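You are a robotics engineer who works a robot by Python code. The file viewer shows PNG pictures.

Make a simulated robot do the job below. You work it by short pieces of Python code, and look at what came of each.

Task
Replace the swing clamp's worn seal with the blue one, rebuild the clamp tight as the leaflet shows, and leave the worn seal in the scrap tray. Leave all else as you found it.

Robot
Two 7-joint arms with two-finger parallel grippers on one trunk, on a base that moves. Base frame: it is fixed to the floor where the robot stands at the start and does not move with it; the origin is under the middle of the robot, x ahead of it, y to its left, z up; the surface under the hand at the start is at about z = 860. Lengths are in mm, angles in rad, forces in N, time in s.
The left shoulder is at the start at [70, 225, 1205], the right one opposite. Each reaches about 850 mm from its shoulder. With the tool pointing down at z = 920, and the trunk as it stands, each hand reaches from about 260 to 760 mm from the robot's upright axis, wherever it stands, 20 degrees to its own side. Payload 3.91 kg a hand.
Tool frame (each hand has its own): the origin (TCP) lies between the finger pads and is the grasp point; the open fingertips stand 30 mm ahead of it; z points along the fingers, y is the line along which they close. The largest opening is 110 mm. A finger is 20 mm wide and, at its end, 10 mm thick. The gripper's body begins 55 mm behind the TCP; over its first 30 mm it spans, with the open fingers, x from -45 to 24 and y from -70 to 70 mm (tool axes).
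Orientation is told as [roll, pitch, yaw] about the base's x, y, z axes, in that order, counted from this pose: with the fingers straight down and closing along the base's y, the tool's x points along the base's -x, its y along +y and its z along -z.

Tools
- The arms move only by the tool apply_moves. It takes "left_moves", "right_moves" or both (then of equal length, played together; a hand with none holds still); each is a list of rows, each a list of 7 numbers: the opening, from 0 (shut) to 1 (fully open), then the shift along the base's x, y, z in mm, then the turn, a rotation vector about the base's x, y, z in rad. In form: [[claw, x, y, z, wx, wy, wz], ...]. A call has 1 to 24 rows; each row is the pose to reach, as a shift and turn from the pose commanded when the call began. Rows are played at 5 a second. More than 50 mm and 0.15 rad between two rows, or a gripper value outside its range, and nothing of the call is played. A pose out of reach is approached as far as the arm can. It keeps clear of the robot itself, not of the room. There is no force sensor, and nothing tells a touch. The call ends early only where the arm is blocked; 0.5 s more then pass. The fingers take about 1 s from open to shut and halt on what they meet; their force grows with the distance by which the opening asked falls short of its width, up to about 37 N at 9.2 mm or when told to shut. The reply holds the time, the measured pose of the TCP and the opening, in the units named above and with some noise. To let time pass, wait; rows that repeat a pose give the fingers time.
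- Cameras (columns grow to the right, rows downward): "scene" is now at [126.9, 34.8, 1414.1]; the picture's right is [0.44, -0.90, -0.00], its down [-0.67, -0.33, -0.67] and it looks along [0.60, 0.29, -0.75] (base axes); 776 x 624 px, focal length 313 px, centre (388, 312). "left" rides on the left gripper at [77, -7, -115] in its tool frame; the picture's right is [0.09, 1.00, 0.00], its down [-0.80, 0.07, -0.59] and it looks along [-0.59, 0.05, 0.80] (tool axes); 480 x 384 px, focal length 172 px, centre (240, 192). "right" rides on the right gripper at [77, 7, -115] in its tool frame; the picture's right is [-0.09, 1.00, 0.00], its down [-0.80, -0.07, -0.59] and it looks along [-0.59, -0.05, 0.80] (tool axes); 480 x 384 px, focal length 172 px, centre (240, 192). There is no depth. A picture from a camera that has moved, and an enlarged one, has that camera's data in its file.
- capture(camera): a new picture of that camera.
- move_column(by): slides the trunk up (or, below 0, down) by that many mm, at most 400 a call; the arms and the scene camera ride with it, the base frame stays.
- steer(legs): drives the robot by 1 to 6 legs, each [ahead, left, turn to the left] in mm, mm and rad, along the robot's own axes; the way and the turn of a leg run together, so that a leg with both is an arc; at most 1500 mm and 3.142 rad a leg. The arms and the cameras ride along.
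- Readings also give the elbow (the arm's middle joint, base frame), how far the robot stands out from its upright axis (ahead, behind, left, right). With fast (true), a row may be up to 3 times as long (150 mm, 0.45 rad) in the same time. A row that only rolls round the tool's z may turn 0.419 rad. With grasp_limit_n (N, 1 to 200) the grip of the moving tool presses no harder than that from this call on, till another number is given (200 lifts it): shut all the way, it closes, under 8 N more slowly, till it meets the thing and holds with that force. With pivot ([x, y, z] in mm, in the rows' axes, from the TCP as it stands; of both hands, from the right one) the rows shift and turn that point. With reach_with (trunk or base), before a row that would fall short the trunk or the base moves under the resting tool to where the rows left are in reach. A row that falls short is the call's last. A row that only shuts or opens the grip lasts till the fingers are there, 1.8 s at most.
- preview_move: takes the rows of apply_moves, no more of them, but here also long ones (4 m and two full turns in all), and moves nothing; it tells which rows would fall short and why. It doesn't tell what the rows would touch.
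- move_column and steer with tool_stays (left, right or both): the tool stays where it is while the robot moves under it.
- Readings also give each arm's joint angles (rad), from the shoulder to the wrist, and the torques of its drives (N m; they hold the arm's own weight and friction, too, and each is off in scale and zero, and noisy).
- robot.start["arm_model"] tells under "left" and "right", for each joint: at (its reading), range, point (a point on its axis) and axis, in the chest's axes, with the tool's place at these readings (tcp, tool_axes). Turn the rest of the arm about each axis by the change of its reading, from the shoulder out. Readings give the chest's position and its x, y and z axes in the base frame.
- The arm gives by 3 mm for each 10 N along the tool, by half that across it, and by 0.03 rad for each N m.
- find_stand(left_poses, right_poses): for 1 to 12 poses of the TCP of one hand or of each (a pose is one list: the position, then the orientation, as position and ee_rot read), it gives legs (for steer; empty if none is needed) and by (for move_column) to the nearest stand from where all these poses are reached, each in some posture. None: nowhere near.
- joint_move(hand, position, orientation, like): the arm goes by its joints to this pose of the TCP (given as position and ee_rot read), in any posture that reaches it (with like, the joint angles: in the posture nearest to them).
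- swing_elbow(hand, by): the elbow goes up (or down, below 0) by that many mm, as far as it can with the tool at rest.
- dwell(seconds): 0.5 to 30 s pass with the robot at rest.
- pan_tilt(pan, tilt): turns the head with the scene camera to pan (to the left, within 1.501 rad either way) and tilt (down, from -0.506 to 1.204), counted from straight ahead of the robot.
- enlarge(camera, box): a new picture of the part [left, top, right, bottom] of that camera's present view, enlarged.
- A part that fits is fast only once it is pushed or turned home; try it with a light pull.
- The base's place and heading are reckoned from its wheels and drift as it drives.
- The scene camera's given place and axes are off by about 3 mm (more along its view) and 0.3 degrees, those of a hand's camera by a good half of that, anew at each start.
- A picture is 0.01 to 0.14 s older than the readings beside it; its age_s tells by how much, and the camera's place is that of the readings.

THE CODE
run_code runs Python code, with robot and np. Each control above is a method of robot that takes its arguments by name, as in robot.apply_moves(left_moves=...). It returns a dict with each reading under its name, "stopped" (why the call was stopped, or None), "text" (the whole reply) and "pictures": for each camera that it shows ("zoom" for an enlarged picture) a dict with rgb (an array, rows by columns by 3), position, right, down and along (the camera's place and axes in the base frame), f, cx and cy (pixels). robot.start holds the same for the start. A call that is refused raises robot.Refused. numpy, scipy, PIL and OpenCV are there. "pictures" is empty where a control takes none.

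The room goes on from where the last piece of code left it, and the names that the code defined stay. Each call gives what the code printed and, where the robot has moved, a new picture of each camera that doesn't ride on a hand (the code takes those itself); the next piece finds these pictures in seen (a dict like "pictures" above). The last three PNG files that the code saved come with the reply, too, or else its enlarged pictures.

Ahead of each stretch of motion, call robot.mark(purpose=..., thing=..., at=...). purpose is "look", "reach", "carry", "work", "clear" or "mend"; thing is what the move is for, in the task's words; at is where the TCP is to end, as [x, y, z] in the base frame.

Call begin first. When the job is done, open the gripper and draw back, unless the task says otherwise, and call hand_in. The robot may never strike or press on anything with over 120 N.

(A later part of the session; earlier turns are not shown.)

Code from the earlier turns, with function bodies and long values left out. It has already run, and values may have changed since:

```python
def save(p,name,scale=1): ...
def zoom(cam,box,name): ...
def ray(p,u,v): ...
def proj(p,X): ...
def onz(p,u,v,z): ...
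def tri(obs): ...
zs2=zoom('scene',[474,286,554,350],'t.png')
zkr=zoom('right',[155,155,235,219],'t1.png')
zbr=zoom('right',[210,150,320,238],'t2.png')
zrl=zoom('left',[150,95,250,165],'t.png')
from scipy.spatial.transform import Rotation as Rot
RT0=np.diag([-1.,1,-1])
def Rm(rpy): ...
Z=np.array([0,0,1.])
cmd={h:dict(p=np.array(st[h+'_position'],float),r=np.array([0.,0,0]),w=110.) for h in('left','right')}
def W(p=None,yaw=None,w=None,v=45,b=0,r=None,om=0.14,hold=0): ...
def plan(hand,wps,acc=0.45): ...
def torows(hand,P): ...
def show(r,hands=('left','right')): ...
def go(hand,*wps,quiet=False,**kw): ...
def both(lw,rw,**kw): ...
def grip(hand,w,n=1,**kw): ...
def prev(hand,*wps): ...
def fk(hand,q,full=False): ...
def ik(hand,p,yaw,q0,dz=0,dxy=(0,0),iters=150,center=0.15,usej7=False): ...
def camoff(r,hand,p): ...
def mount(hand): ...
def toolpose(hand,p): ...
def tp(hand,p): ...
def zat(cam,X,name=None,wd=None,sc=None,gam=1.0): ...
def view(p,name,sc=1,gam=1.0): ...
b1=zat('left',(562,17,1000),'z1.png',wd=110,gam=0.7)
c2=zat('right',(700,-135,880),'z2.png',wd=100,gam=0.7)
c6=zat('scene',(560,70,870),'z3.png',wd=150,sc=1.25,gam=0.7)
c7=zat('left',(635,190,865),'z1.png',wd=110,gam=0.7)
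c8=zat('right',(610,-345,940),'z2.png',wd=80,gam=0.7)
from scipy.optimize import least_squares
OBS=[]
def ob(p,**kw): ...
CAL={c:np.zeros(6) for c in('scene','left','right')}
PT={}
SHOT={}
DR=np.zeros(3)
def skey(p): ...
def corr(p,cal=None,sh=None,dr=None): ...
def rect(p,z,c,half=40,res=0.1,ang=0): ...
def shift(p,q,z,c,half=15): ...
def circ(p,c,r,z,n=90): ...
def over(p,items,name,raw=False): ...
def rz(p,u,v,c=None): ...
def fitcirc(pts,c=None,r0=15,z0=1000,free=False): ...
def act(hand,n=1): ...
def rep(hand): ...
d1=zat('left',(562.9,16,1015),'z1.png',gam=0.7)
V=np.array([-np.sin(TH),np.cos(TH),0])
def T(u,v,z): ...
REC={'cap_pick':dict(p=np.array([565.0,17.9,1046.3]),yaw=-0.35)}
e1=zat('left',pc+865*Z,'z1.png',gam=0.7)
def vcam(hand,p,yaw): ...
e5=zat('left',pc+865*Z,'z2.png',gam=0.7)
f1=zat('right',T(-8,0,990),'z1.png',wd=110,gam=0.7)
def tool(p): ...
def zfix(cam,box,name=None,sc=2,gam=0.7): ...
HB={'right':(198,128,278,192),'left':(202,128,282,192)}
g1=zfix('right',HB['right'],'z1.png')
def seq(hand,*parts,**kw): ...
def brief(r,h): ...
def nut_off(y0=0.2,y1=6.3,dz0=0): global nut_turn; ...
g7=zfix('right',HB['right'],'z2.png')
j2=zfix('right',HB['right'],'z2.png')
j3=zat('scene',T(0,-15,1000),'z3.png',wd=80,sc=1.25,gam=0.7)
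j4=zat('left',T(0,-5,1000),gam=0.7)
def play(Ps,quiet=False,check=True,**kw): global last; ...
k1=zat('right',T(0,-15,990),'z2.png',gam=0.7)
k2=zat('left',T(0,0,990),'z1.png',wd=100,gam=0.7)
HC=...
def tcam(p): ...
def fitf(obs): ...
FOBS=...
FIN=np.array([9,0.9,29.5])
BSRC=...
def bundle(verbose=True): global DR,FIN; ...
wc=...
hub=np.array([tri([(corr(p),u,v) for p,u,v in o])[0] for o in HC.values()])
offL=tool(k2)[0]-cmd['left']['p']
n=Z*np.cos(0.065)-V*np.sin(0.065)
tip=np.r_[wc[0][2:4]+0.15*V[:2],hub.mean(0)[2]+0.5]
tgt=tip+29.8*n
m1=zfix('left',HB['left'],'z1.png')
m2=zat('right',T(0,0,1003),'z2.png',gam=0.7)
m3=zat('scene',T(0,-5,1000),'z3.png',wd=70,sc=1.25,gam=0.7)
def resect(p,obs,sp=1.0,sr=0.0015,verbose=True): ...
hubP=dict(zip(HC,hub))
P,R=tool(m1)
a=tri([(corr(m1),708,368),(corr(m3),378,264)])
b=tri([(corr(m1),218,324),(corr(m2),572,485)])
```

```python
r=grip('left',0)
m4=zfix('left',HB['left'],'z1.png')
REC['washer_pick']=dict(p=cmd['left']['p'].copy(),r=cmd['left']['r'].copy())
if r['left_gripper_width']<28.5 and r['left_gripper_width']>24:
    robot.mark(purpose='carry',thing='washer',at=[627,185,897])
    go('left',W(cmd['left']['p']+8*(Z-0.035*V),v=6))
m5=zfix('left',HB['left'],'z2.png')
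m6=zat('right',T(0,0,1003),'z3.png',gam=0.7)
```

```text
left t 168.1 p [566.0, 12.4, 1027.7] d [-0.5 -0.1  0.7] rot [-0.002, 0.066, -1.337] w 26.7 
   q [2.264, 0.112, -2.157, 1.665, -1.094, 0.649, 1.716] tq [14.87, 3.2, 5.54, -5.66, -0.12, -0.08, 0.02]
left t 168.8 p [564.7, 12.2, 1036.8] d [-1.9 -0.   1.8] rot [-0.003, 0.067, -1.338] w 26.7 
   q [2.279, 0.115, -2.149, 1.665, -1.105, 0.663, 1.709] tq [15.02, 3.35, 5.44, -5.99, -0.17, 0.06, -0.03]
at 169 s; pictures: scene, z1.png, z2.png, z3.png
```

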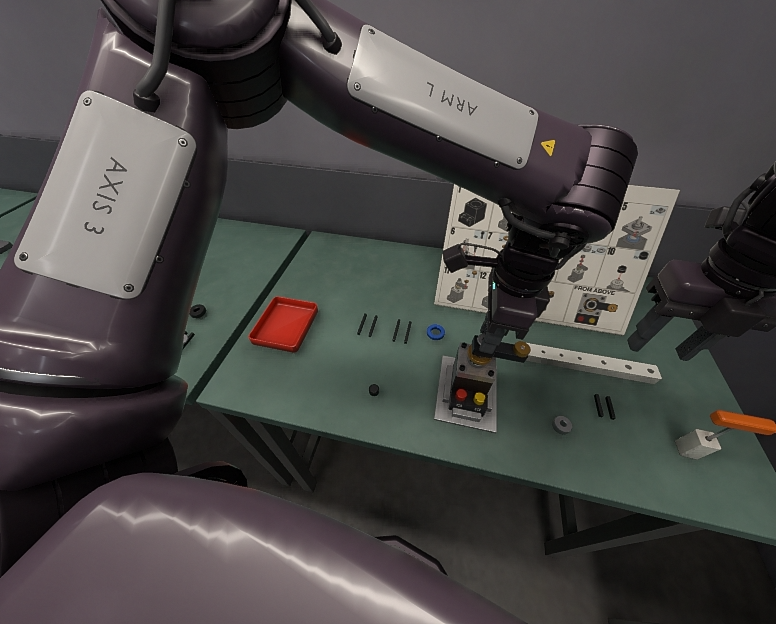

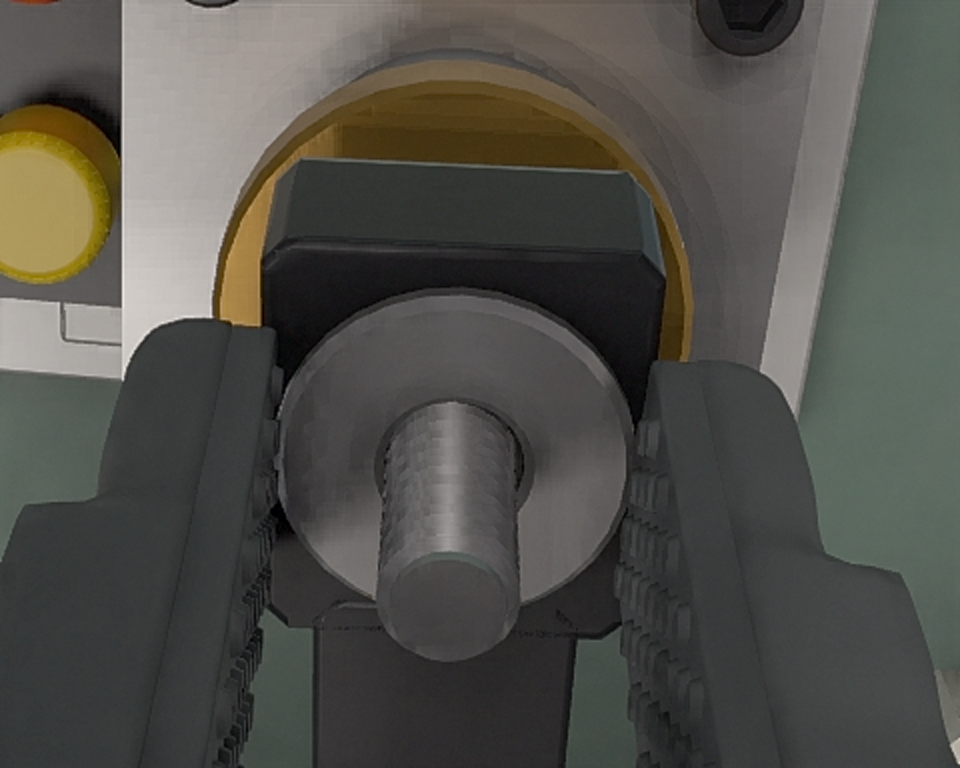

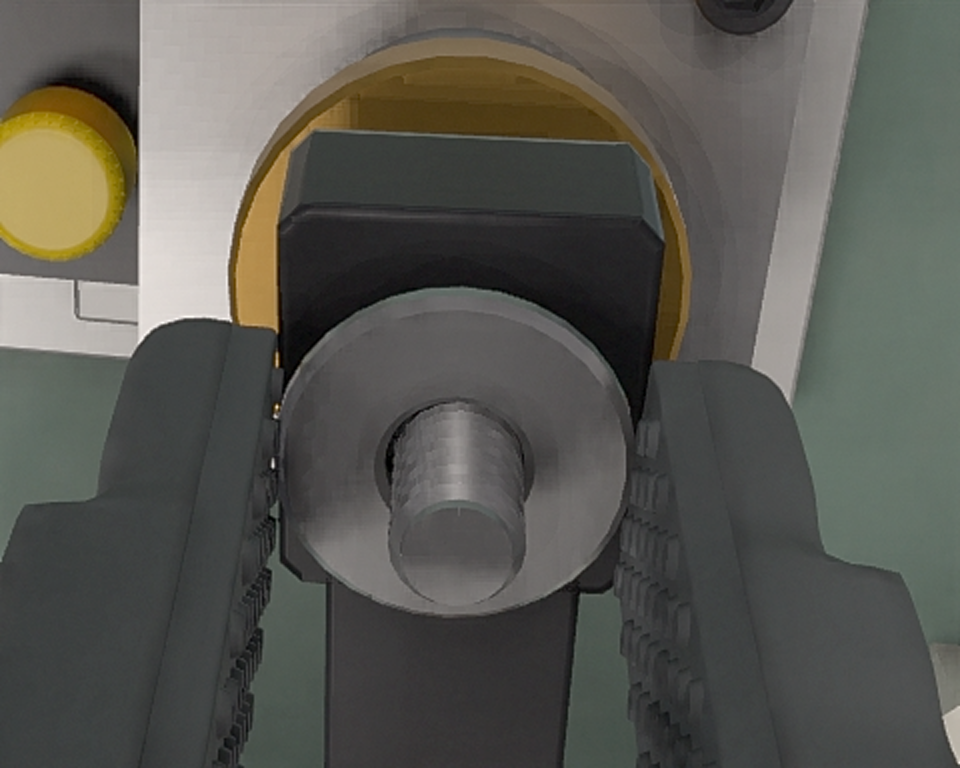

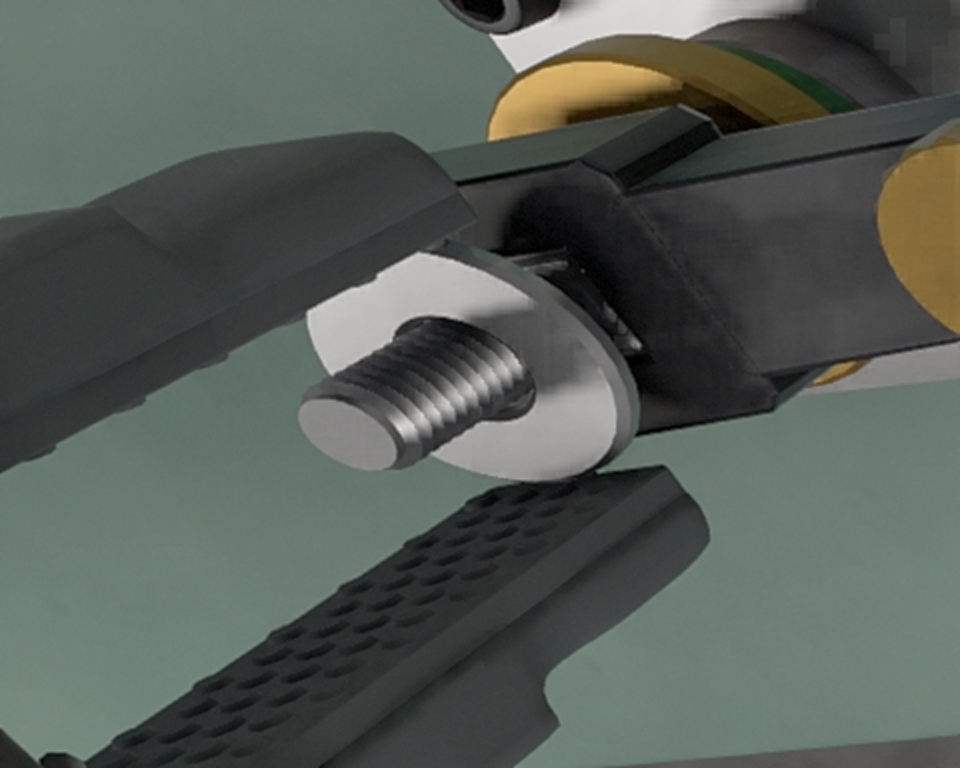

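```python
AX=np.array([564.5,17.0,0]); TH=0.2315
U=np.array([np.cos(TH),np.sin(TH),0]); V=np.array([-np.sin(TH),np.cos(TH),0])
rl=np.array([tri([(corr(c6),*a),(corr(c7),*b)])[0] for a,b in(((252,191),(373,256)),((281,62),(423,499)),((176,178),(508,190)),((209,49),(546,445)))]); print(rl,rl.mean(0))
pw=rl.mean(0)*[1,1,0]; offL=np.array([-1.5,0.3,0.6])
c=cmd['left']['p']; up=Z-0.035*V
go('left',W(c+20*up,v=12),W(c+38*up,b=14),W(T(65,115,1060),b=50,r=[0,0,-1.34]),W(pw-offL+[0,0,940],b=35),W(pw-offL+[0,0,902],v=28)); rep('left')
n1=zfix('left',(190,112,290,192),'z1.png')
n2=zat('scene',pw+868*Z,'z2.png',wd=70,sc=1.25,gam=0.7)
n3=zat('right',T(0,-15,990),'z3.png',gam=0.7)
```

```text
[[602.  165.9 868. ]
 [659.7 180.2 865.7]
 [596.  191.2 867.7]
 [653.5 205.4 866. ]] [627.8  185.67 866.85]
left t 172.3 p [627.3, 186.9, 902.0] d [-2.   1.5  0.6] rot [-0.004, -0.002, -1.339] w 26.7 
   q [1.915, 0.553, -2.215, 1.567, -1.108, 0.291, 1.22] tq [16.95, -1.32, 7.01, -3.45, -0.05, 0.04, 0.02]
left cam-TCP [627.58 186.94 901.99] minus cmd [-1.72  1.57  0.59] rp [-4.1 -4.1] dyaw 1.2
at 172 s; pictures: scene, z1.png, z2.png, z3.png
```

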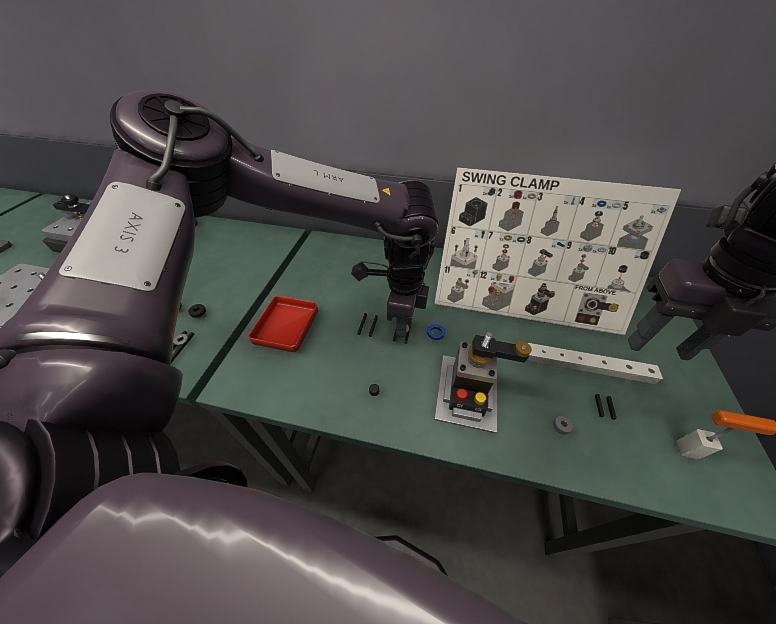

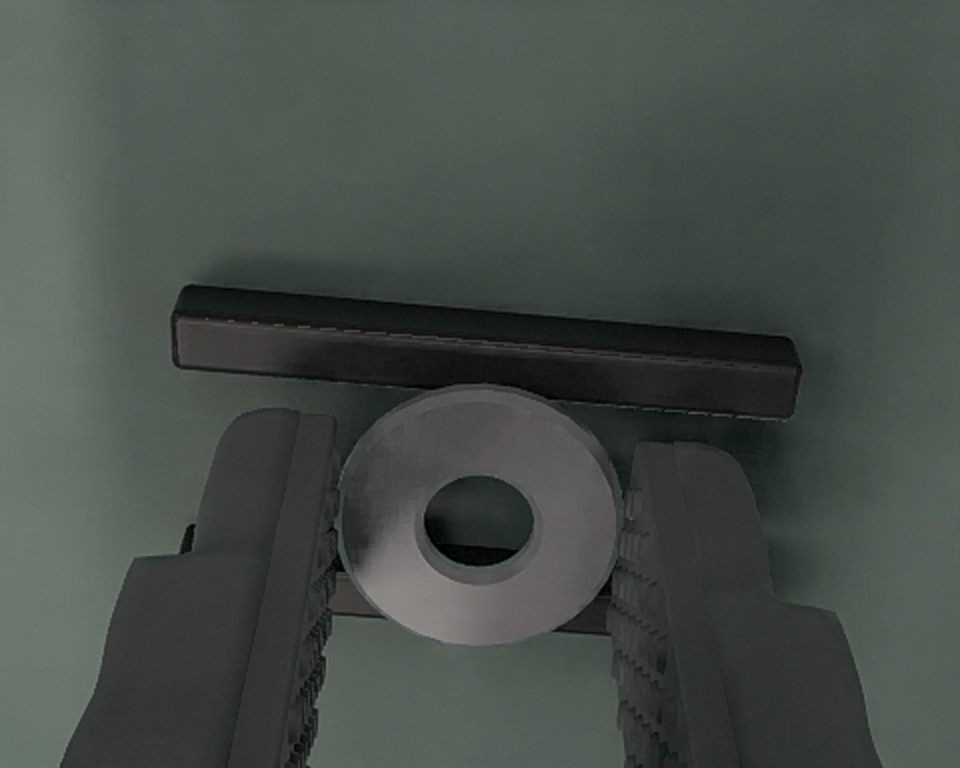

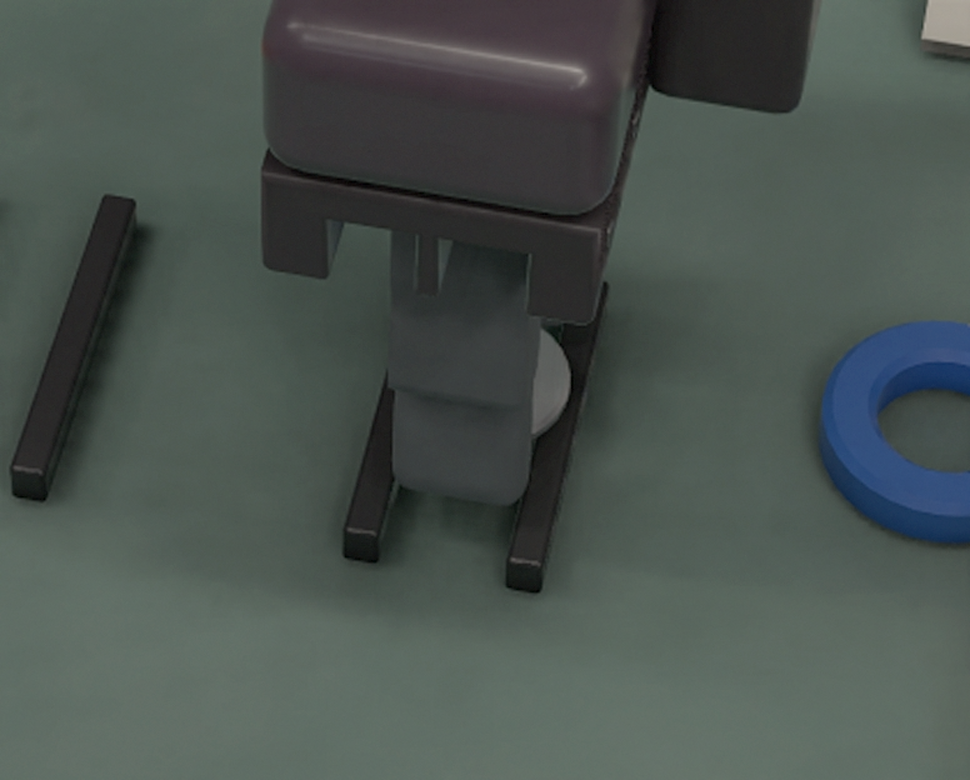

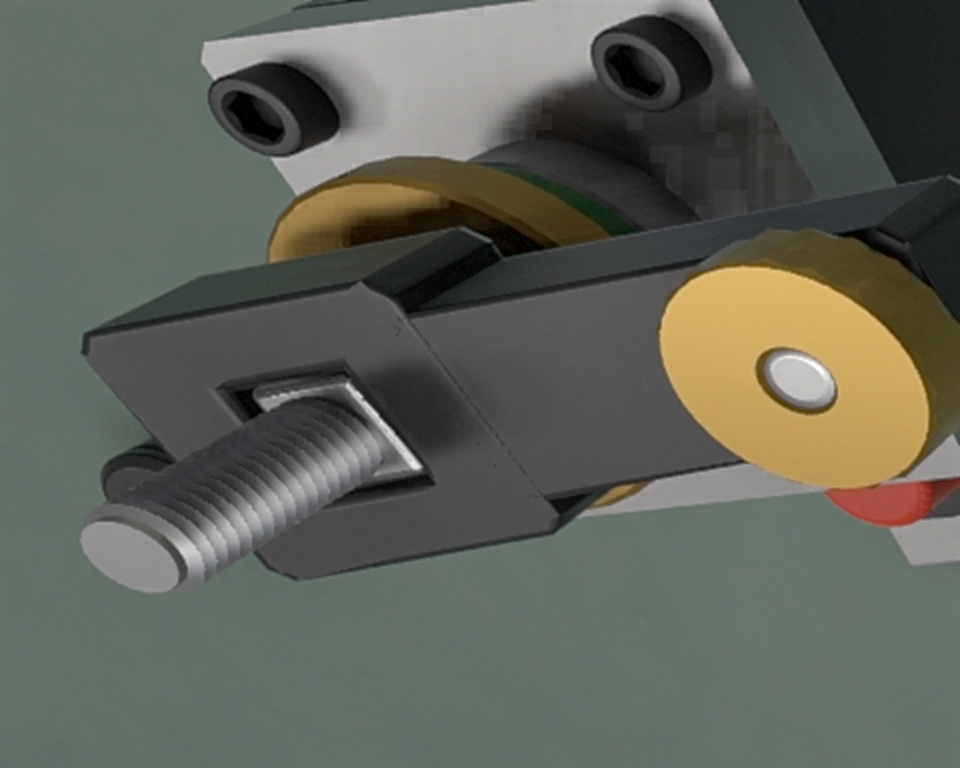

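```python
def int_(p,u,v,z): return onz(tcam(p),u,v,z)
print('washer',int_(n1,479,530,27.3))
for zz in (35,36,37): print(zz,[int_(n1,u,v,zz).round(1)[:2].tolist() for u,v in((174,318),(800,371),(793,420),(176,368),(335,573),(335,614),(608,597),(608,635))])
print(tri([(corr(n1),175,343),(corr(n2),362,531)]))
```

```text
washer [-0.5   0.06 27.3 ]
35 [[15.0, -30.0], [15.1, 29.4], [10.1, 29.8], [10.1, -29.9], [-11.0, -14.0], [-15.9, -13.8], [-11.3, 14.6], [-15.9, 15.2]]
36 [[14.6, -30.2], [14.7, 29.7], [9.6, 30.0], [9.6, -30.1], [-11.6, -14.0], [-16.6, -13.8], [-11.9, 14.7], [-16.6, 15.4]]
37 [[14.2, -30.3], [14.3, 29.9], [9.2, 30.3], [9.2, -30.2], [-12.2, -14.1], [-17.2, -13.9], [-12.5, 14.9], [-17.2, 15.5]]
(array([595.9, 191.9, 867.7]), array([0.66, 0.66]))
at 172 s; pictures: none, as the robot has not moved
```

```python
go('left',W(cmd['left']['p']+[0,0,-6.2],v=6),quiet=True)
REC['washer_put']=dict(p=cmd['left']['p'].copy(),yaw=-1.34)
n4=zfix('left',HB['left'],'z1.png')
robot.mark(purpose='clear',thing='washer',at=T(10,215,1080).tolist())
grip('left',36,quiet=True)
n5=zfix('left',HB['left'],'z2.png')
c=cmd['left']['p']
go('left',W(c+[0,0,25],b=12),W(T(15,215,1075),yaw=-0.15,w=56,om=0.25),fast=True)
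n6=zat('left',T(0,-25,985),'z3.png',wd=90,gam=0.7)
```

```text
left t 176.0 p [528.5, 229.3, 1076.0] d [-1.3 -0.4  1. ] rot [-0.007, -0.002, -0.148] w 55.6 
   q [2.478, 0.838, -2.236, 2.004, -1.391, 0.536, 2.442] tq [11.44, -4.07, 6.99, -4.55, 0.05, -0.12, 0.05]
at 176 s; pictures: scene, z1.png, z2.png, z3.png
```

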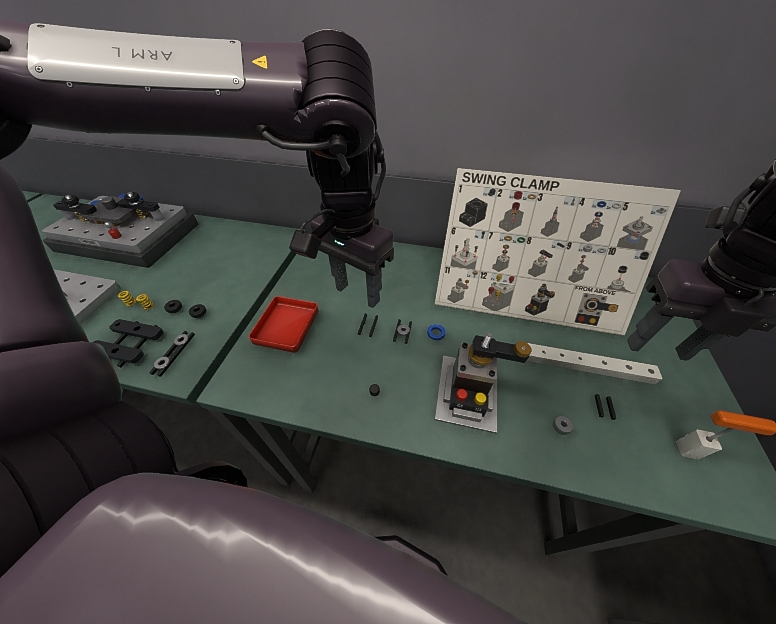

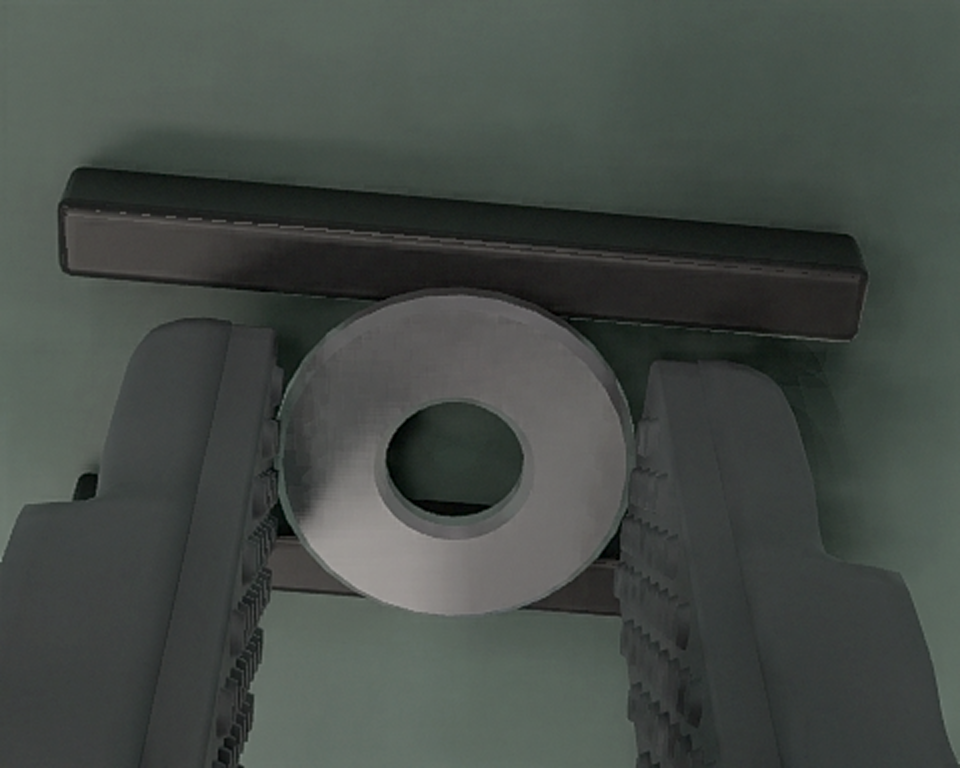

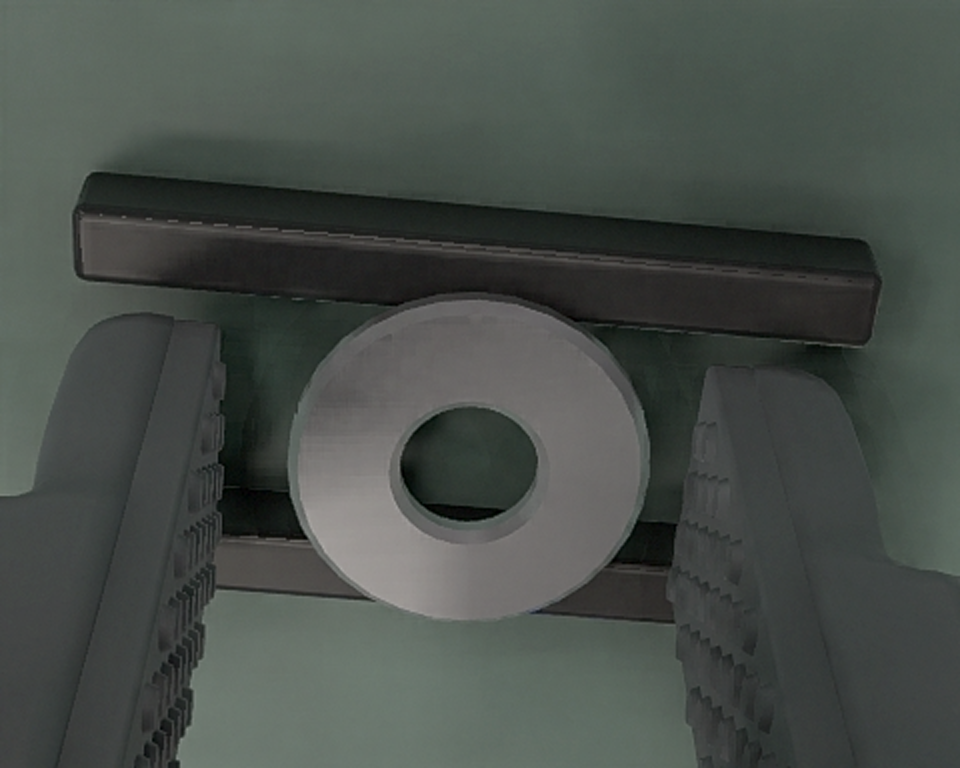

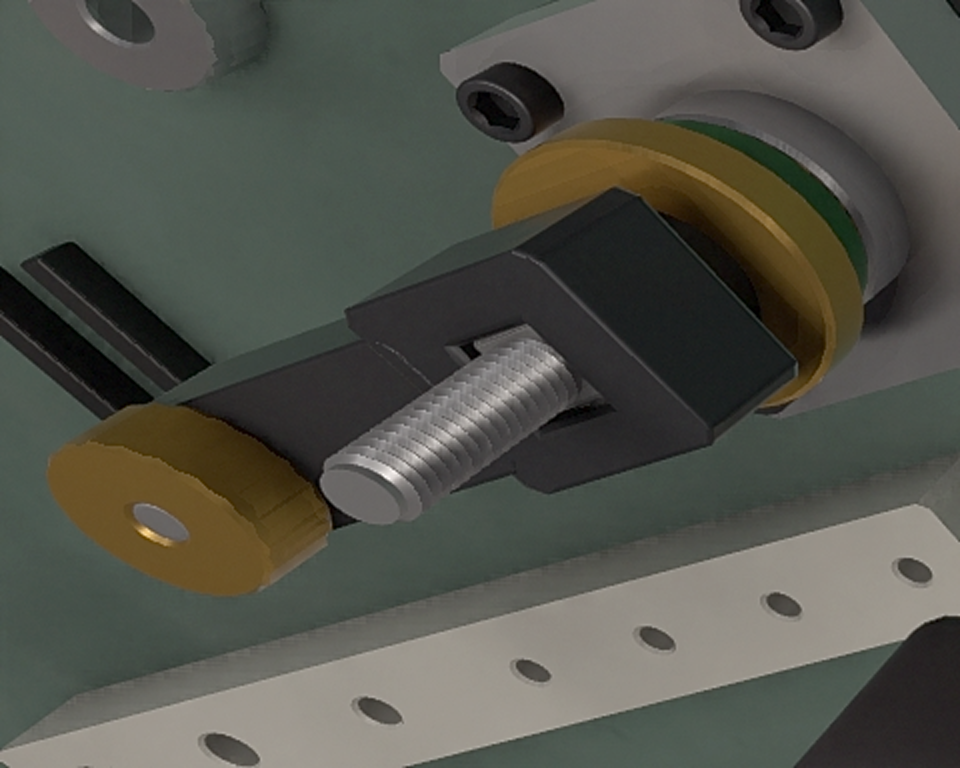

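```python
o,d=ray(corr(zs2),845/1.5,554/1.5); kx=PT['knob'][:2]-3.3*U[:2]; t_=((kx-o[:2])@d[:2])/(d[:2]@d[:2]); print('shank tip',o+d*t_)
ob(n6,scrNR=(494,108),scrNL=(783,16),stud2=(365,493),knob2=(161,523),h1=(912,571),h2=(782,605),h3=(655,639),h4=(531,671),h5=(379,710),h6=(230,749))
ob(n3,scrFL=(256,117),scrFR=(637,68),stud2=(130,555),knob2=(801,379))
bundle(False)
HC2={'top sq':[(n3,347,361),(n6,0,0)]}
ya=0.28; Ua=np.array([np.cos(ya),np.sin(ya),0]); Va=np.array([-np.sin(ya),np.cos(ya),0])
na=Z*np.cos(0.066)-Va*np.sin(0.066); hubtop=np.array([565.0,14.5,997.0])
ARMg=hubtop-14*na-4*Va+29.8*na; print(ARMg)
offR=np.array([0.4,0.0,0.0])
robot.mark(purpose='reach',thing='clamp arm',at=ARMg.tolist())
go('right',W(ARMg-offR+[0,0,48]-45*Va,r=[0,-0.066,2.0],w=48,b=30),W(ARMg-offR+26*na,r=[0,-0.066,ya+np.pi/2],v=30)); rep('right')
o1=zfix('right',(188,105,288,185),'z1.png')
o2=zat('left',T(0,-15,1000),'z2.png',wd=90,gam=0.7)
```

```text
shank tip [575.12 -41.59 970.37]
cost 81.9 n 333 finger [ 9.15  0.93 29.66]
scene [2.88 0.99 2.65] [ 3.45 -3.32 -4.54] sd [0.74 0.79 0.88] [1.3  1.36 1.03]
left [-0.04 -0.05  1.21] [-3.03  1.29 -1.52] sd [0.18 0.44 0.6 ] [1.17 1.03 1.  ]
right [-0.89  0.26 -0.75] [ 0.67  2.15 -1.51] sd [0.21 0.44 0.52] [1.23 1.15 0.94]
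axis [564.24  17.12 955.1 ] angle 0.23227170921435483
[ 566.39    9.65 1012.77]
right t 179.0 p [565.7, 8.5, 1038.4] d [-0.8  0.5 -0.3] rot [-0.003, -0.064, 1.853] w 48.0 
   q [2.096, 0.164, -1.918, 1.592, -1.237, 0.532, 1.154] tq [16.8, 1.7, 7.38, -2.87, 0.03, -0.08, -0.25]
right cam-TCP [ 566.05    7.17 1038.25] minus cmd [-0.42 -0.84 -0.46] rp [ -2.1 -62.8] dyaw 4.3
at 179 s; pictures: scene, z1.png, z2.png
```

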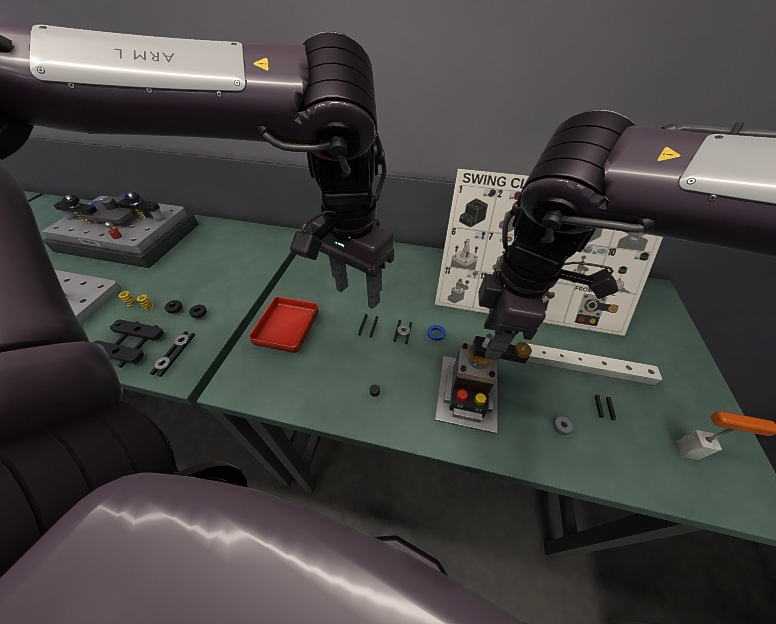

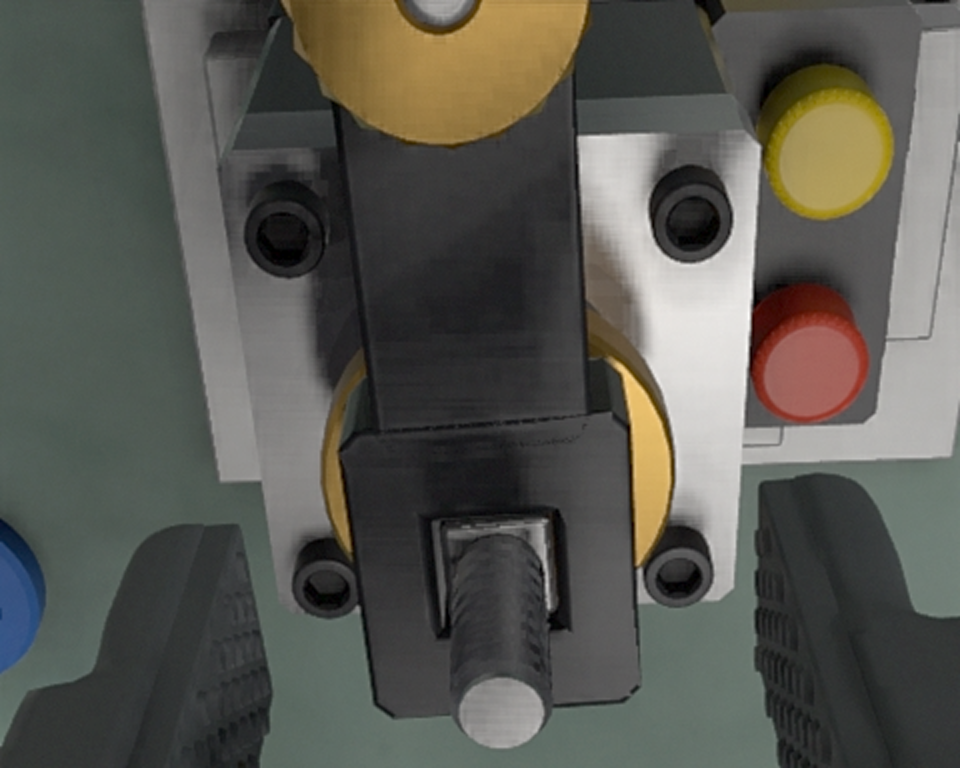

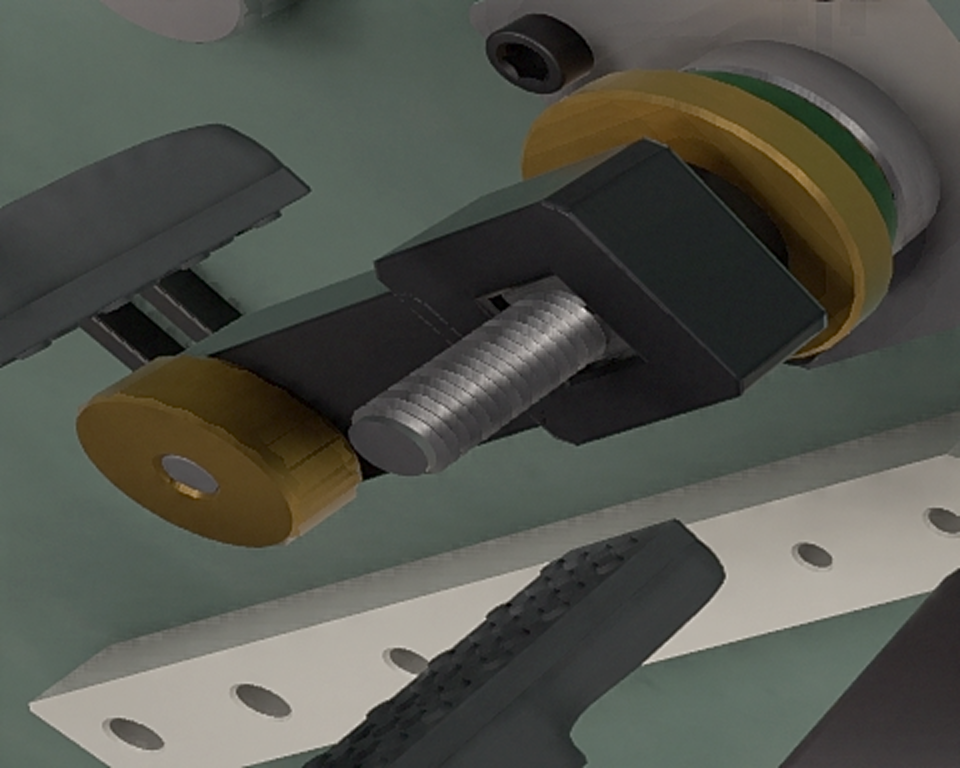

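```python
pts=np.array([int_(o1,u,v,41.8) for u,v in((342,452),(629,425),(640,688),(375,703),(422,517),(563,508),(571,630),(435,638),(335,105),(376,430),(577,65),(586,412))]); print(pts)
print('hub centre',pts[:4].mean(0),'hole',pts[4:8].mean(0),'beam angle',np.arctan2(pts[8,1]-pts[9,1],pts[8,0]-pts[9,0]),np.arctan2(pts[10,1]-pts[11,1],pts[10,0]-pts[11,0]))
ob(o1,scrFR=(286,238),scrNR=(693,221),scrFL=(326,583),scrNL=(677,574),yel=(829,154),red=(809,367),stud2=(502,712))
def Rtool(hand): return Rm(cmd[hand]['r'])@RT0
e=Rtool('right')@np.array([0,pts[:4].mean(0)[1],0]); print(e)
go('right',W(cmd['right']['p']-26*na+e,v=18,w=44),quiet=True)
grip('right',0)
o3=zfix('right',(188,105,288,185),'z1.png')
o4=zat('left',T(0,-15,1000),'z2.png',wd=90,gam=0.7)
```

```text
[[ 10.53 -15.66  41.8 ]
 [ 10.91  13.45  41.8 ]
 [-20.01  13.48  41.8 ]
 [-19.42 -16.22  41.8 ]
 [  2.7   -8.39  41.8 ]
 [  2.46   6.29  41.8 ]
 [-11.99   6.25  41.8 ]
 [-11.71  -8.61  41.8 ]
 [ 43.27 -11.61  41.8 ]
 [ 12.57 -11.92  41.8 ]
 [ 44.72  10.18  41.8 ]
 [ 12.64   9.23  41.8 ]]
hub centre [-4.5  -1.24 41.8 ] hole [-4.64 -1.12 41.8 ] beam angle 0.010325911526435234 0.029580287150735646
[ 1.19  0.34 -0.  ]
right t 181.0 p [567.0, 8.9, 1013.1] d [-0.2 -1.1  0.3] rot [0.004, -0.069, 1.853] w 29.6 
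   q [2.042, 0.154, -1.936, 1.581, -1.21, 0.492, 1.157] tq [16.89, 0.84, 7.86, -3.31, 0.26, -0.25, -0.21]
at 181 s; pictures: scene, z1.png, z2.png
```

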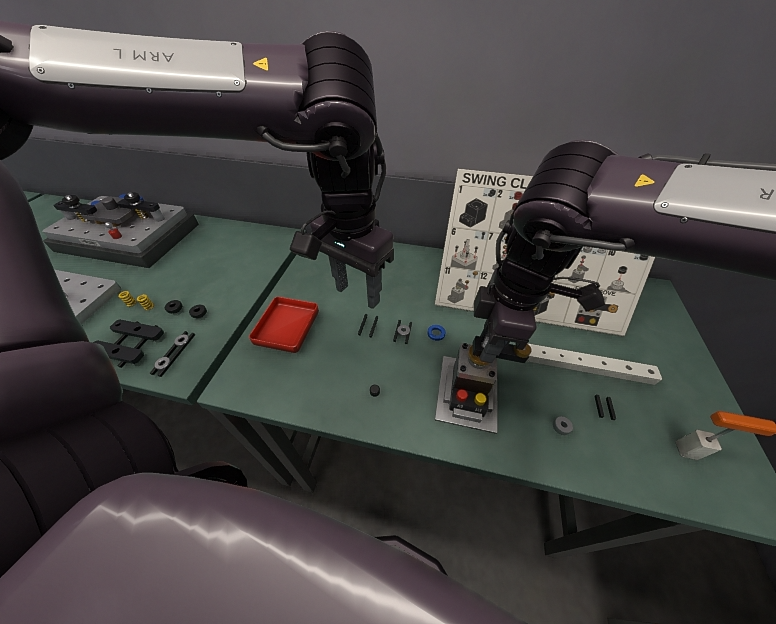

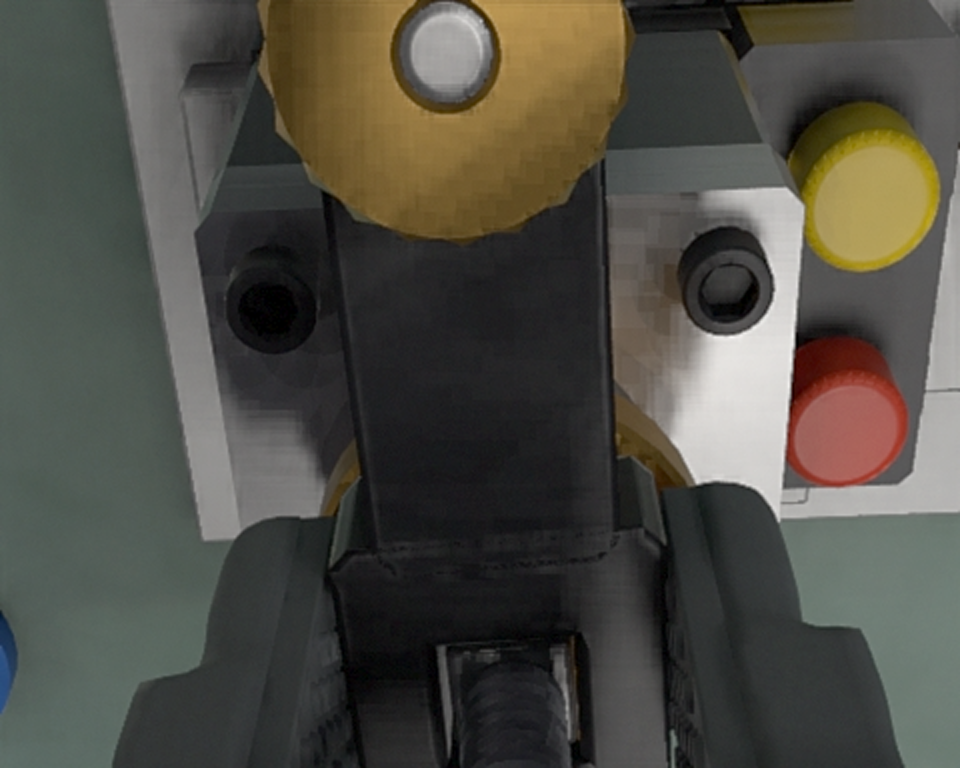

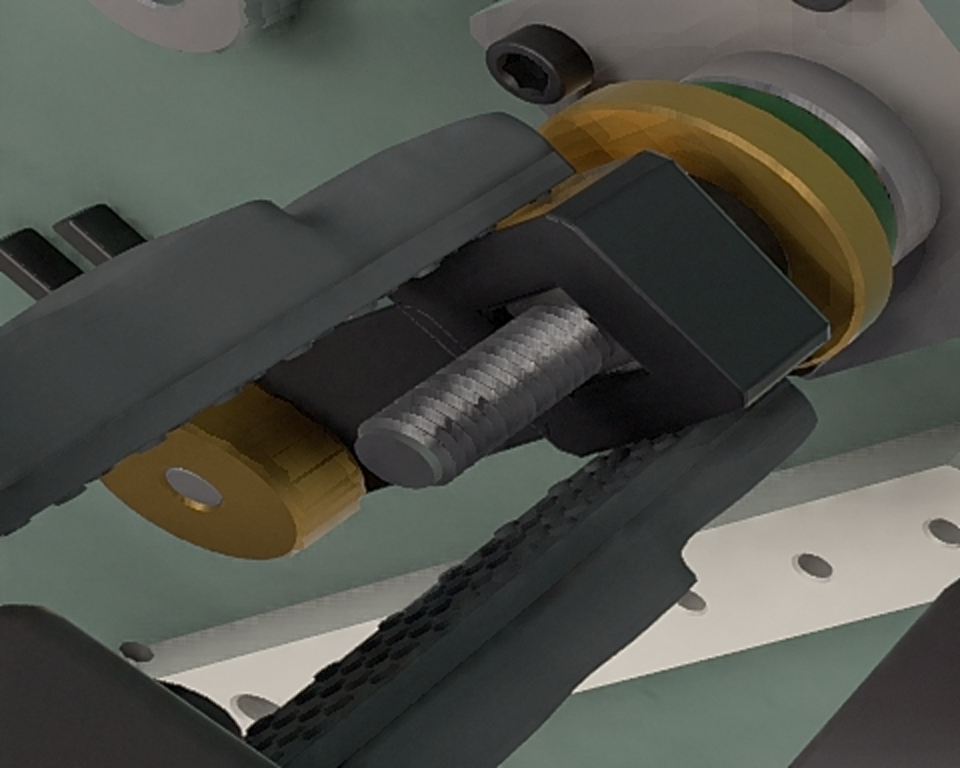

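```python
hc_t=np.array([-4.5,0,23.8])
hc=cmd['right']['p']+Rtool('right')@hc_t
yA=0.265+np.pi/2; RA=Rm([0,0,yA])@RT0
pA=hc+[-0.3,1.2,0]-RA@hc_t; print(hc,pA)
REC['arm_pick']=dict(p=pA.copy(),yaw=yA)
robot.mark(purpose='carry',thing='clamp arm',at=[728,-241,913])
go('right',W(pA+[0,0,3],r=[0,0,yA],v=4,om=0.03,b=2),W(pA+[0,0,20],v=9))
p1=zfix('right',(188,125,288,205),'z1.png')
p2=zat('left',T(0,-15,1005),'z2.png',wd=90,gam=0.7)
p3=zat('scene',T(0,-15,1000),'z3.png',wd=90,sc=1.25,gam=0.7)
```

```text
[565.51  15.82 989.31] [ 566.39   12.68 1013.11]
right t 182.5 p [565.5, 13.2, 1033.0] d [-0.9  0.5 -0.1] rot [0.004, -0.004, 1.843] w 29.6 
   q [2.135, 0.086, -1.977, 1.56, -1.222, 0.565, 1.189] tq [17.36, 2.5, 7.66, -3.91, -0.27, -0.1, -0.27]
at 182 s; pictures: scene, z1.png, z2.png, z3.png
```

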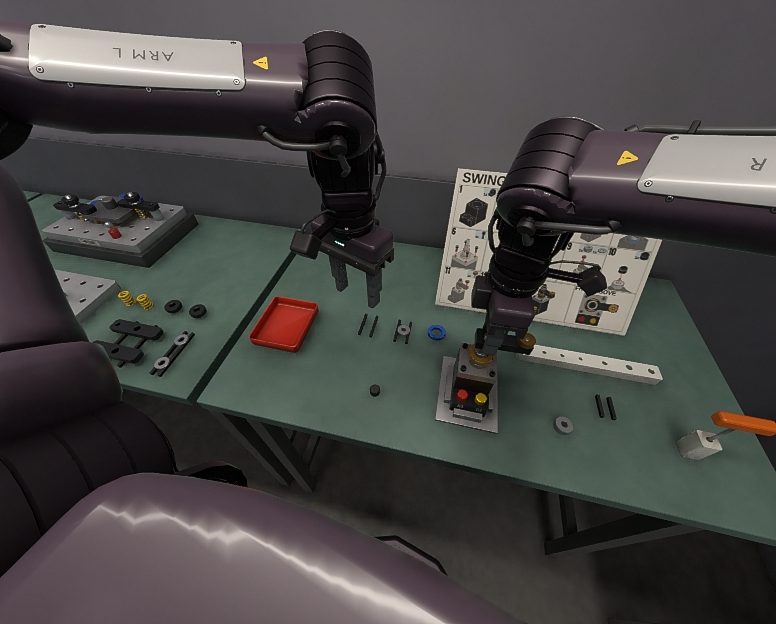

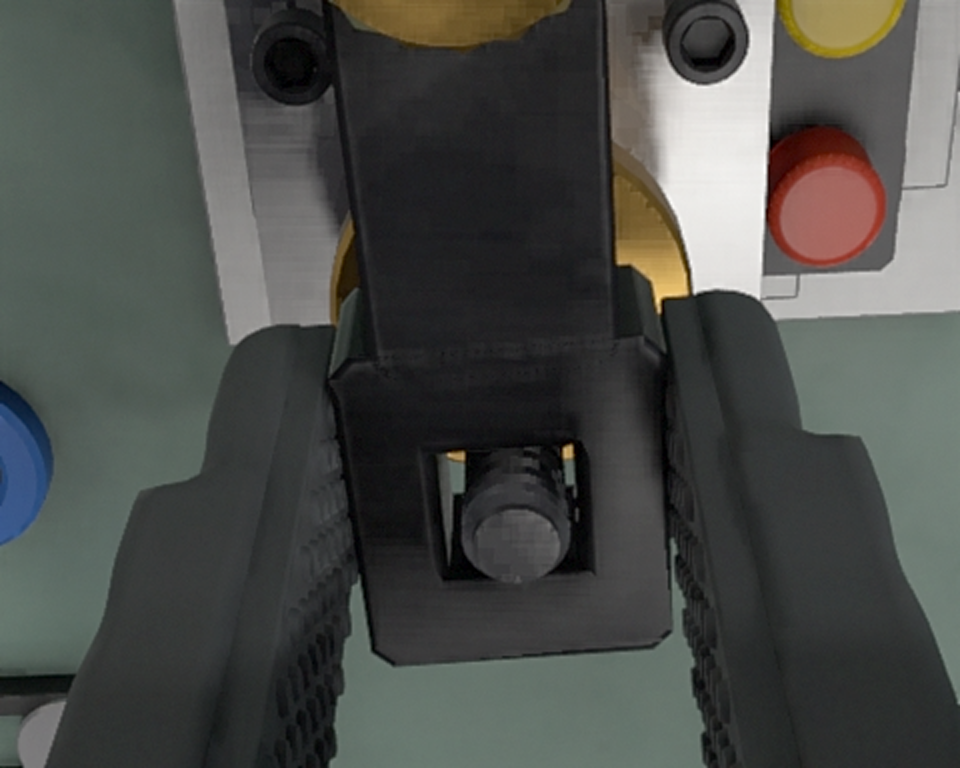

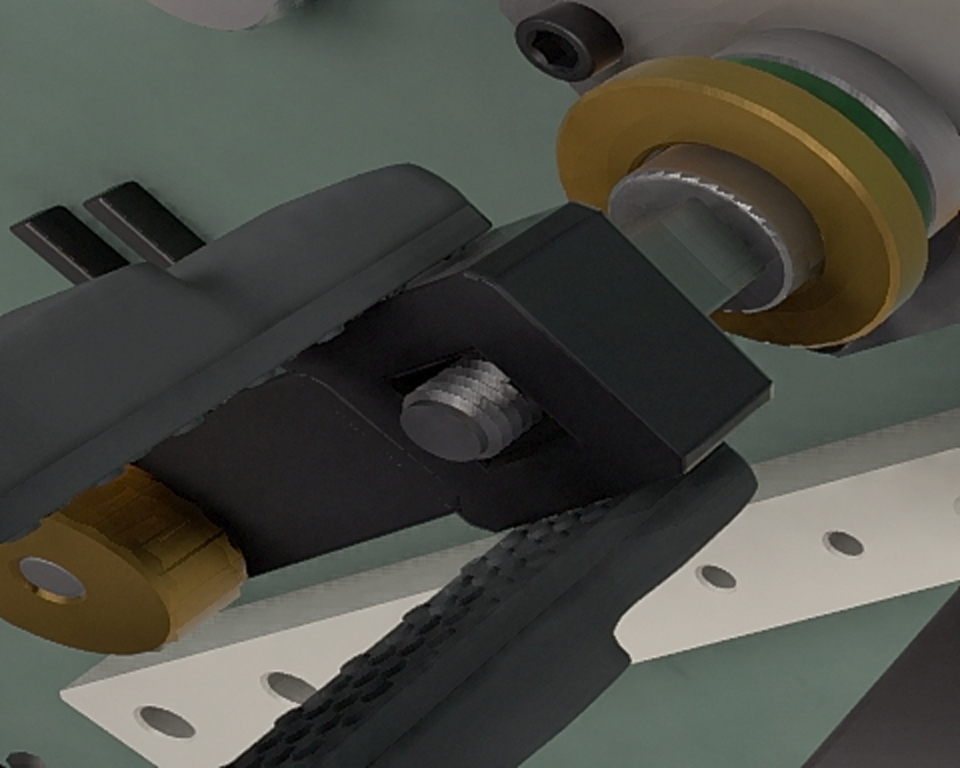

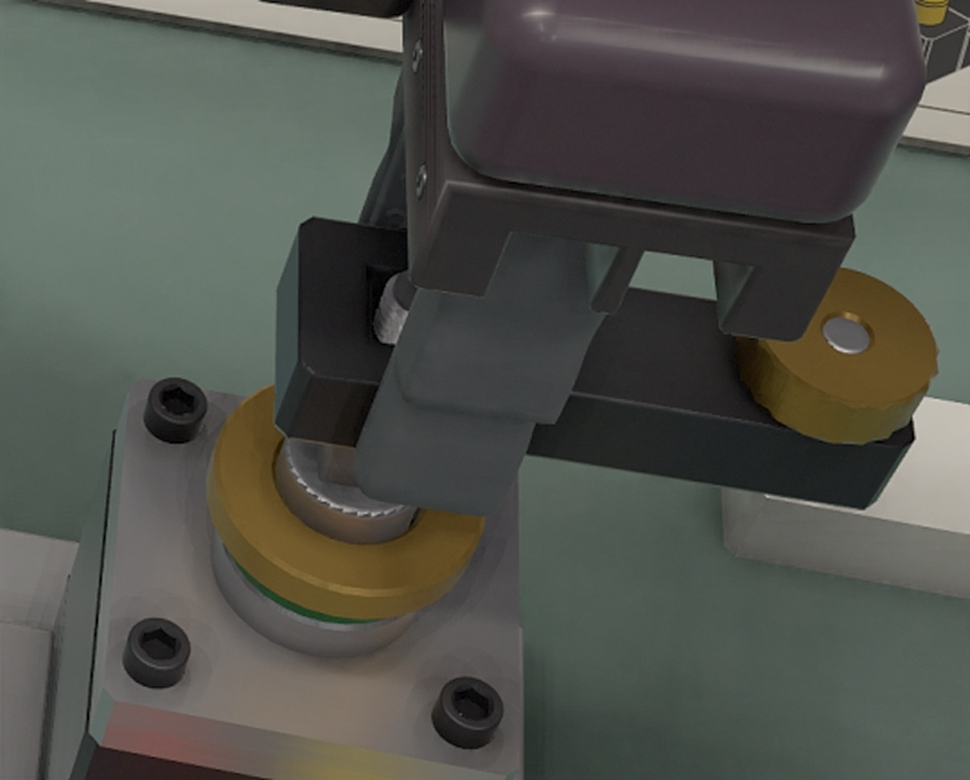

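```python
kn_t=int_(o3,447,51,7.6); print('knob in tool',kn_t,'hole',np.mean([int_(p1,u,v,15.8) for u,v in((419,449),(590,440),(596,571),(438,580))],0))
yB=TH+np.pi/2; RB=Rm([0,0,yB])@RT0
pB=PT['h7']-RB@np.array([kn_t[0],kn_t[1],31.8]); print(pB)
offR=np.array([-0.4,-0.3,-0.2])
go('right',W(pA+[0,0,42],v=14),W(pA+[0,0,62],b=14),W(T(60,-150,1060),b=60,yaw=yB),W(pB-offR+[0,0,65],b=35),W(pB-offR+[0,0,17],v=28)); rep('right')
q1=zfix('right',(170,70,310,182),'z1.png')
q2=zat('scene',PT['h7']+25*V+12*Z,'z2.png',wd=90,sc=1.25,gam=0.7)
q3=zat('left',PT['h7']+25*V+12*Z,'z3.png',wd=70,gam=0.7)
```

```text
knob in tool [53.39  0.38  7.6 ] hole [-4.69  0.1  15.8 ]
[ 728.12 -242.31  911.46]
right t 186.0 p [728.8, -240.5, 928.8] d [0.3 1.5 0.1] rot [-0.001, 0.002, 1.81] w 29.6 
   q [1.847, 0.326, -2.288, 0.991, -1.164, 0.55, 0.447] tq [23.23, -2.08, 5.58, -4.56, -0.25, -0.17, -0.25]
right cam-TCP [ 728.99 -240.86  929.99] minus cmd [0.47 1.15 1.33] rp [-0.2  2.7] dyaw 6.5
at 186 s; pictures: scene, z1.png, z2.png, z3.png
```

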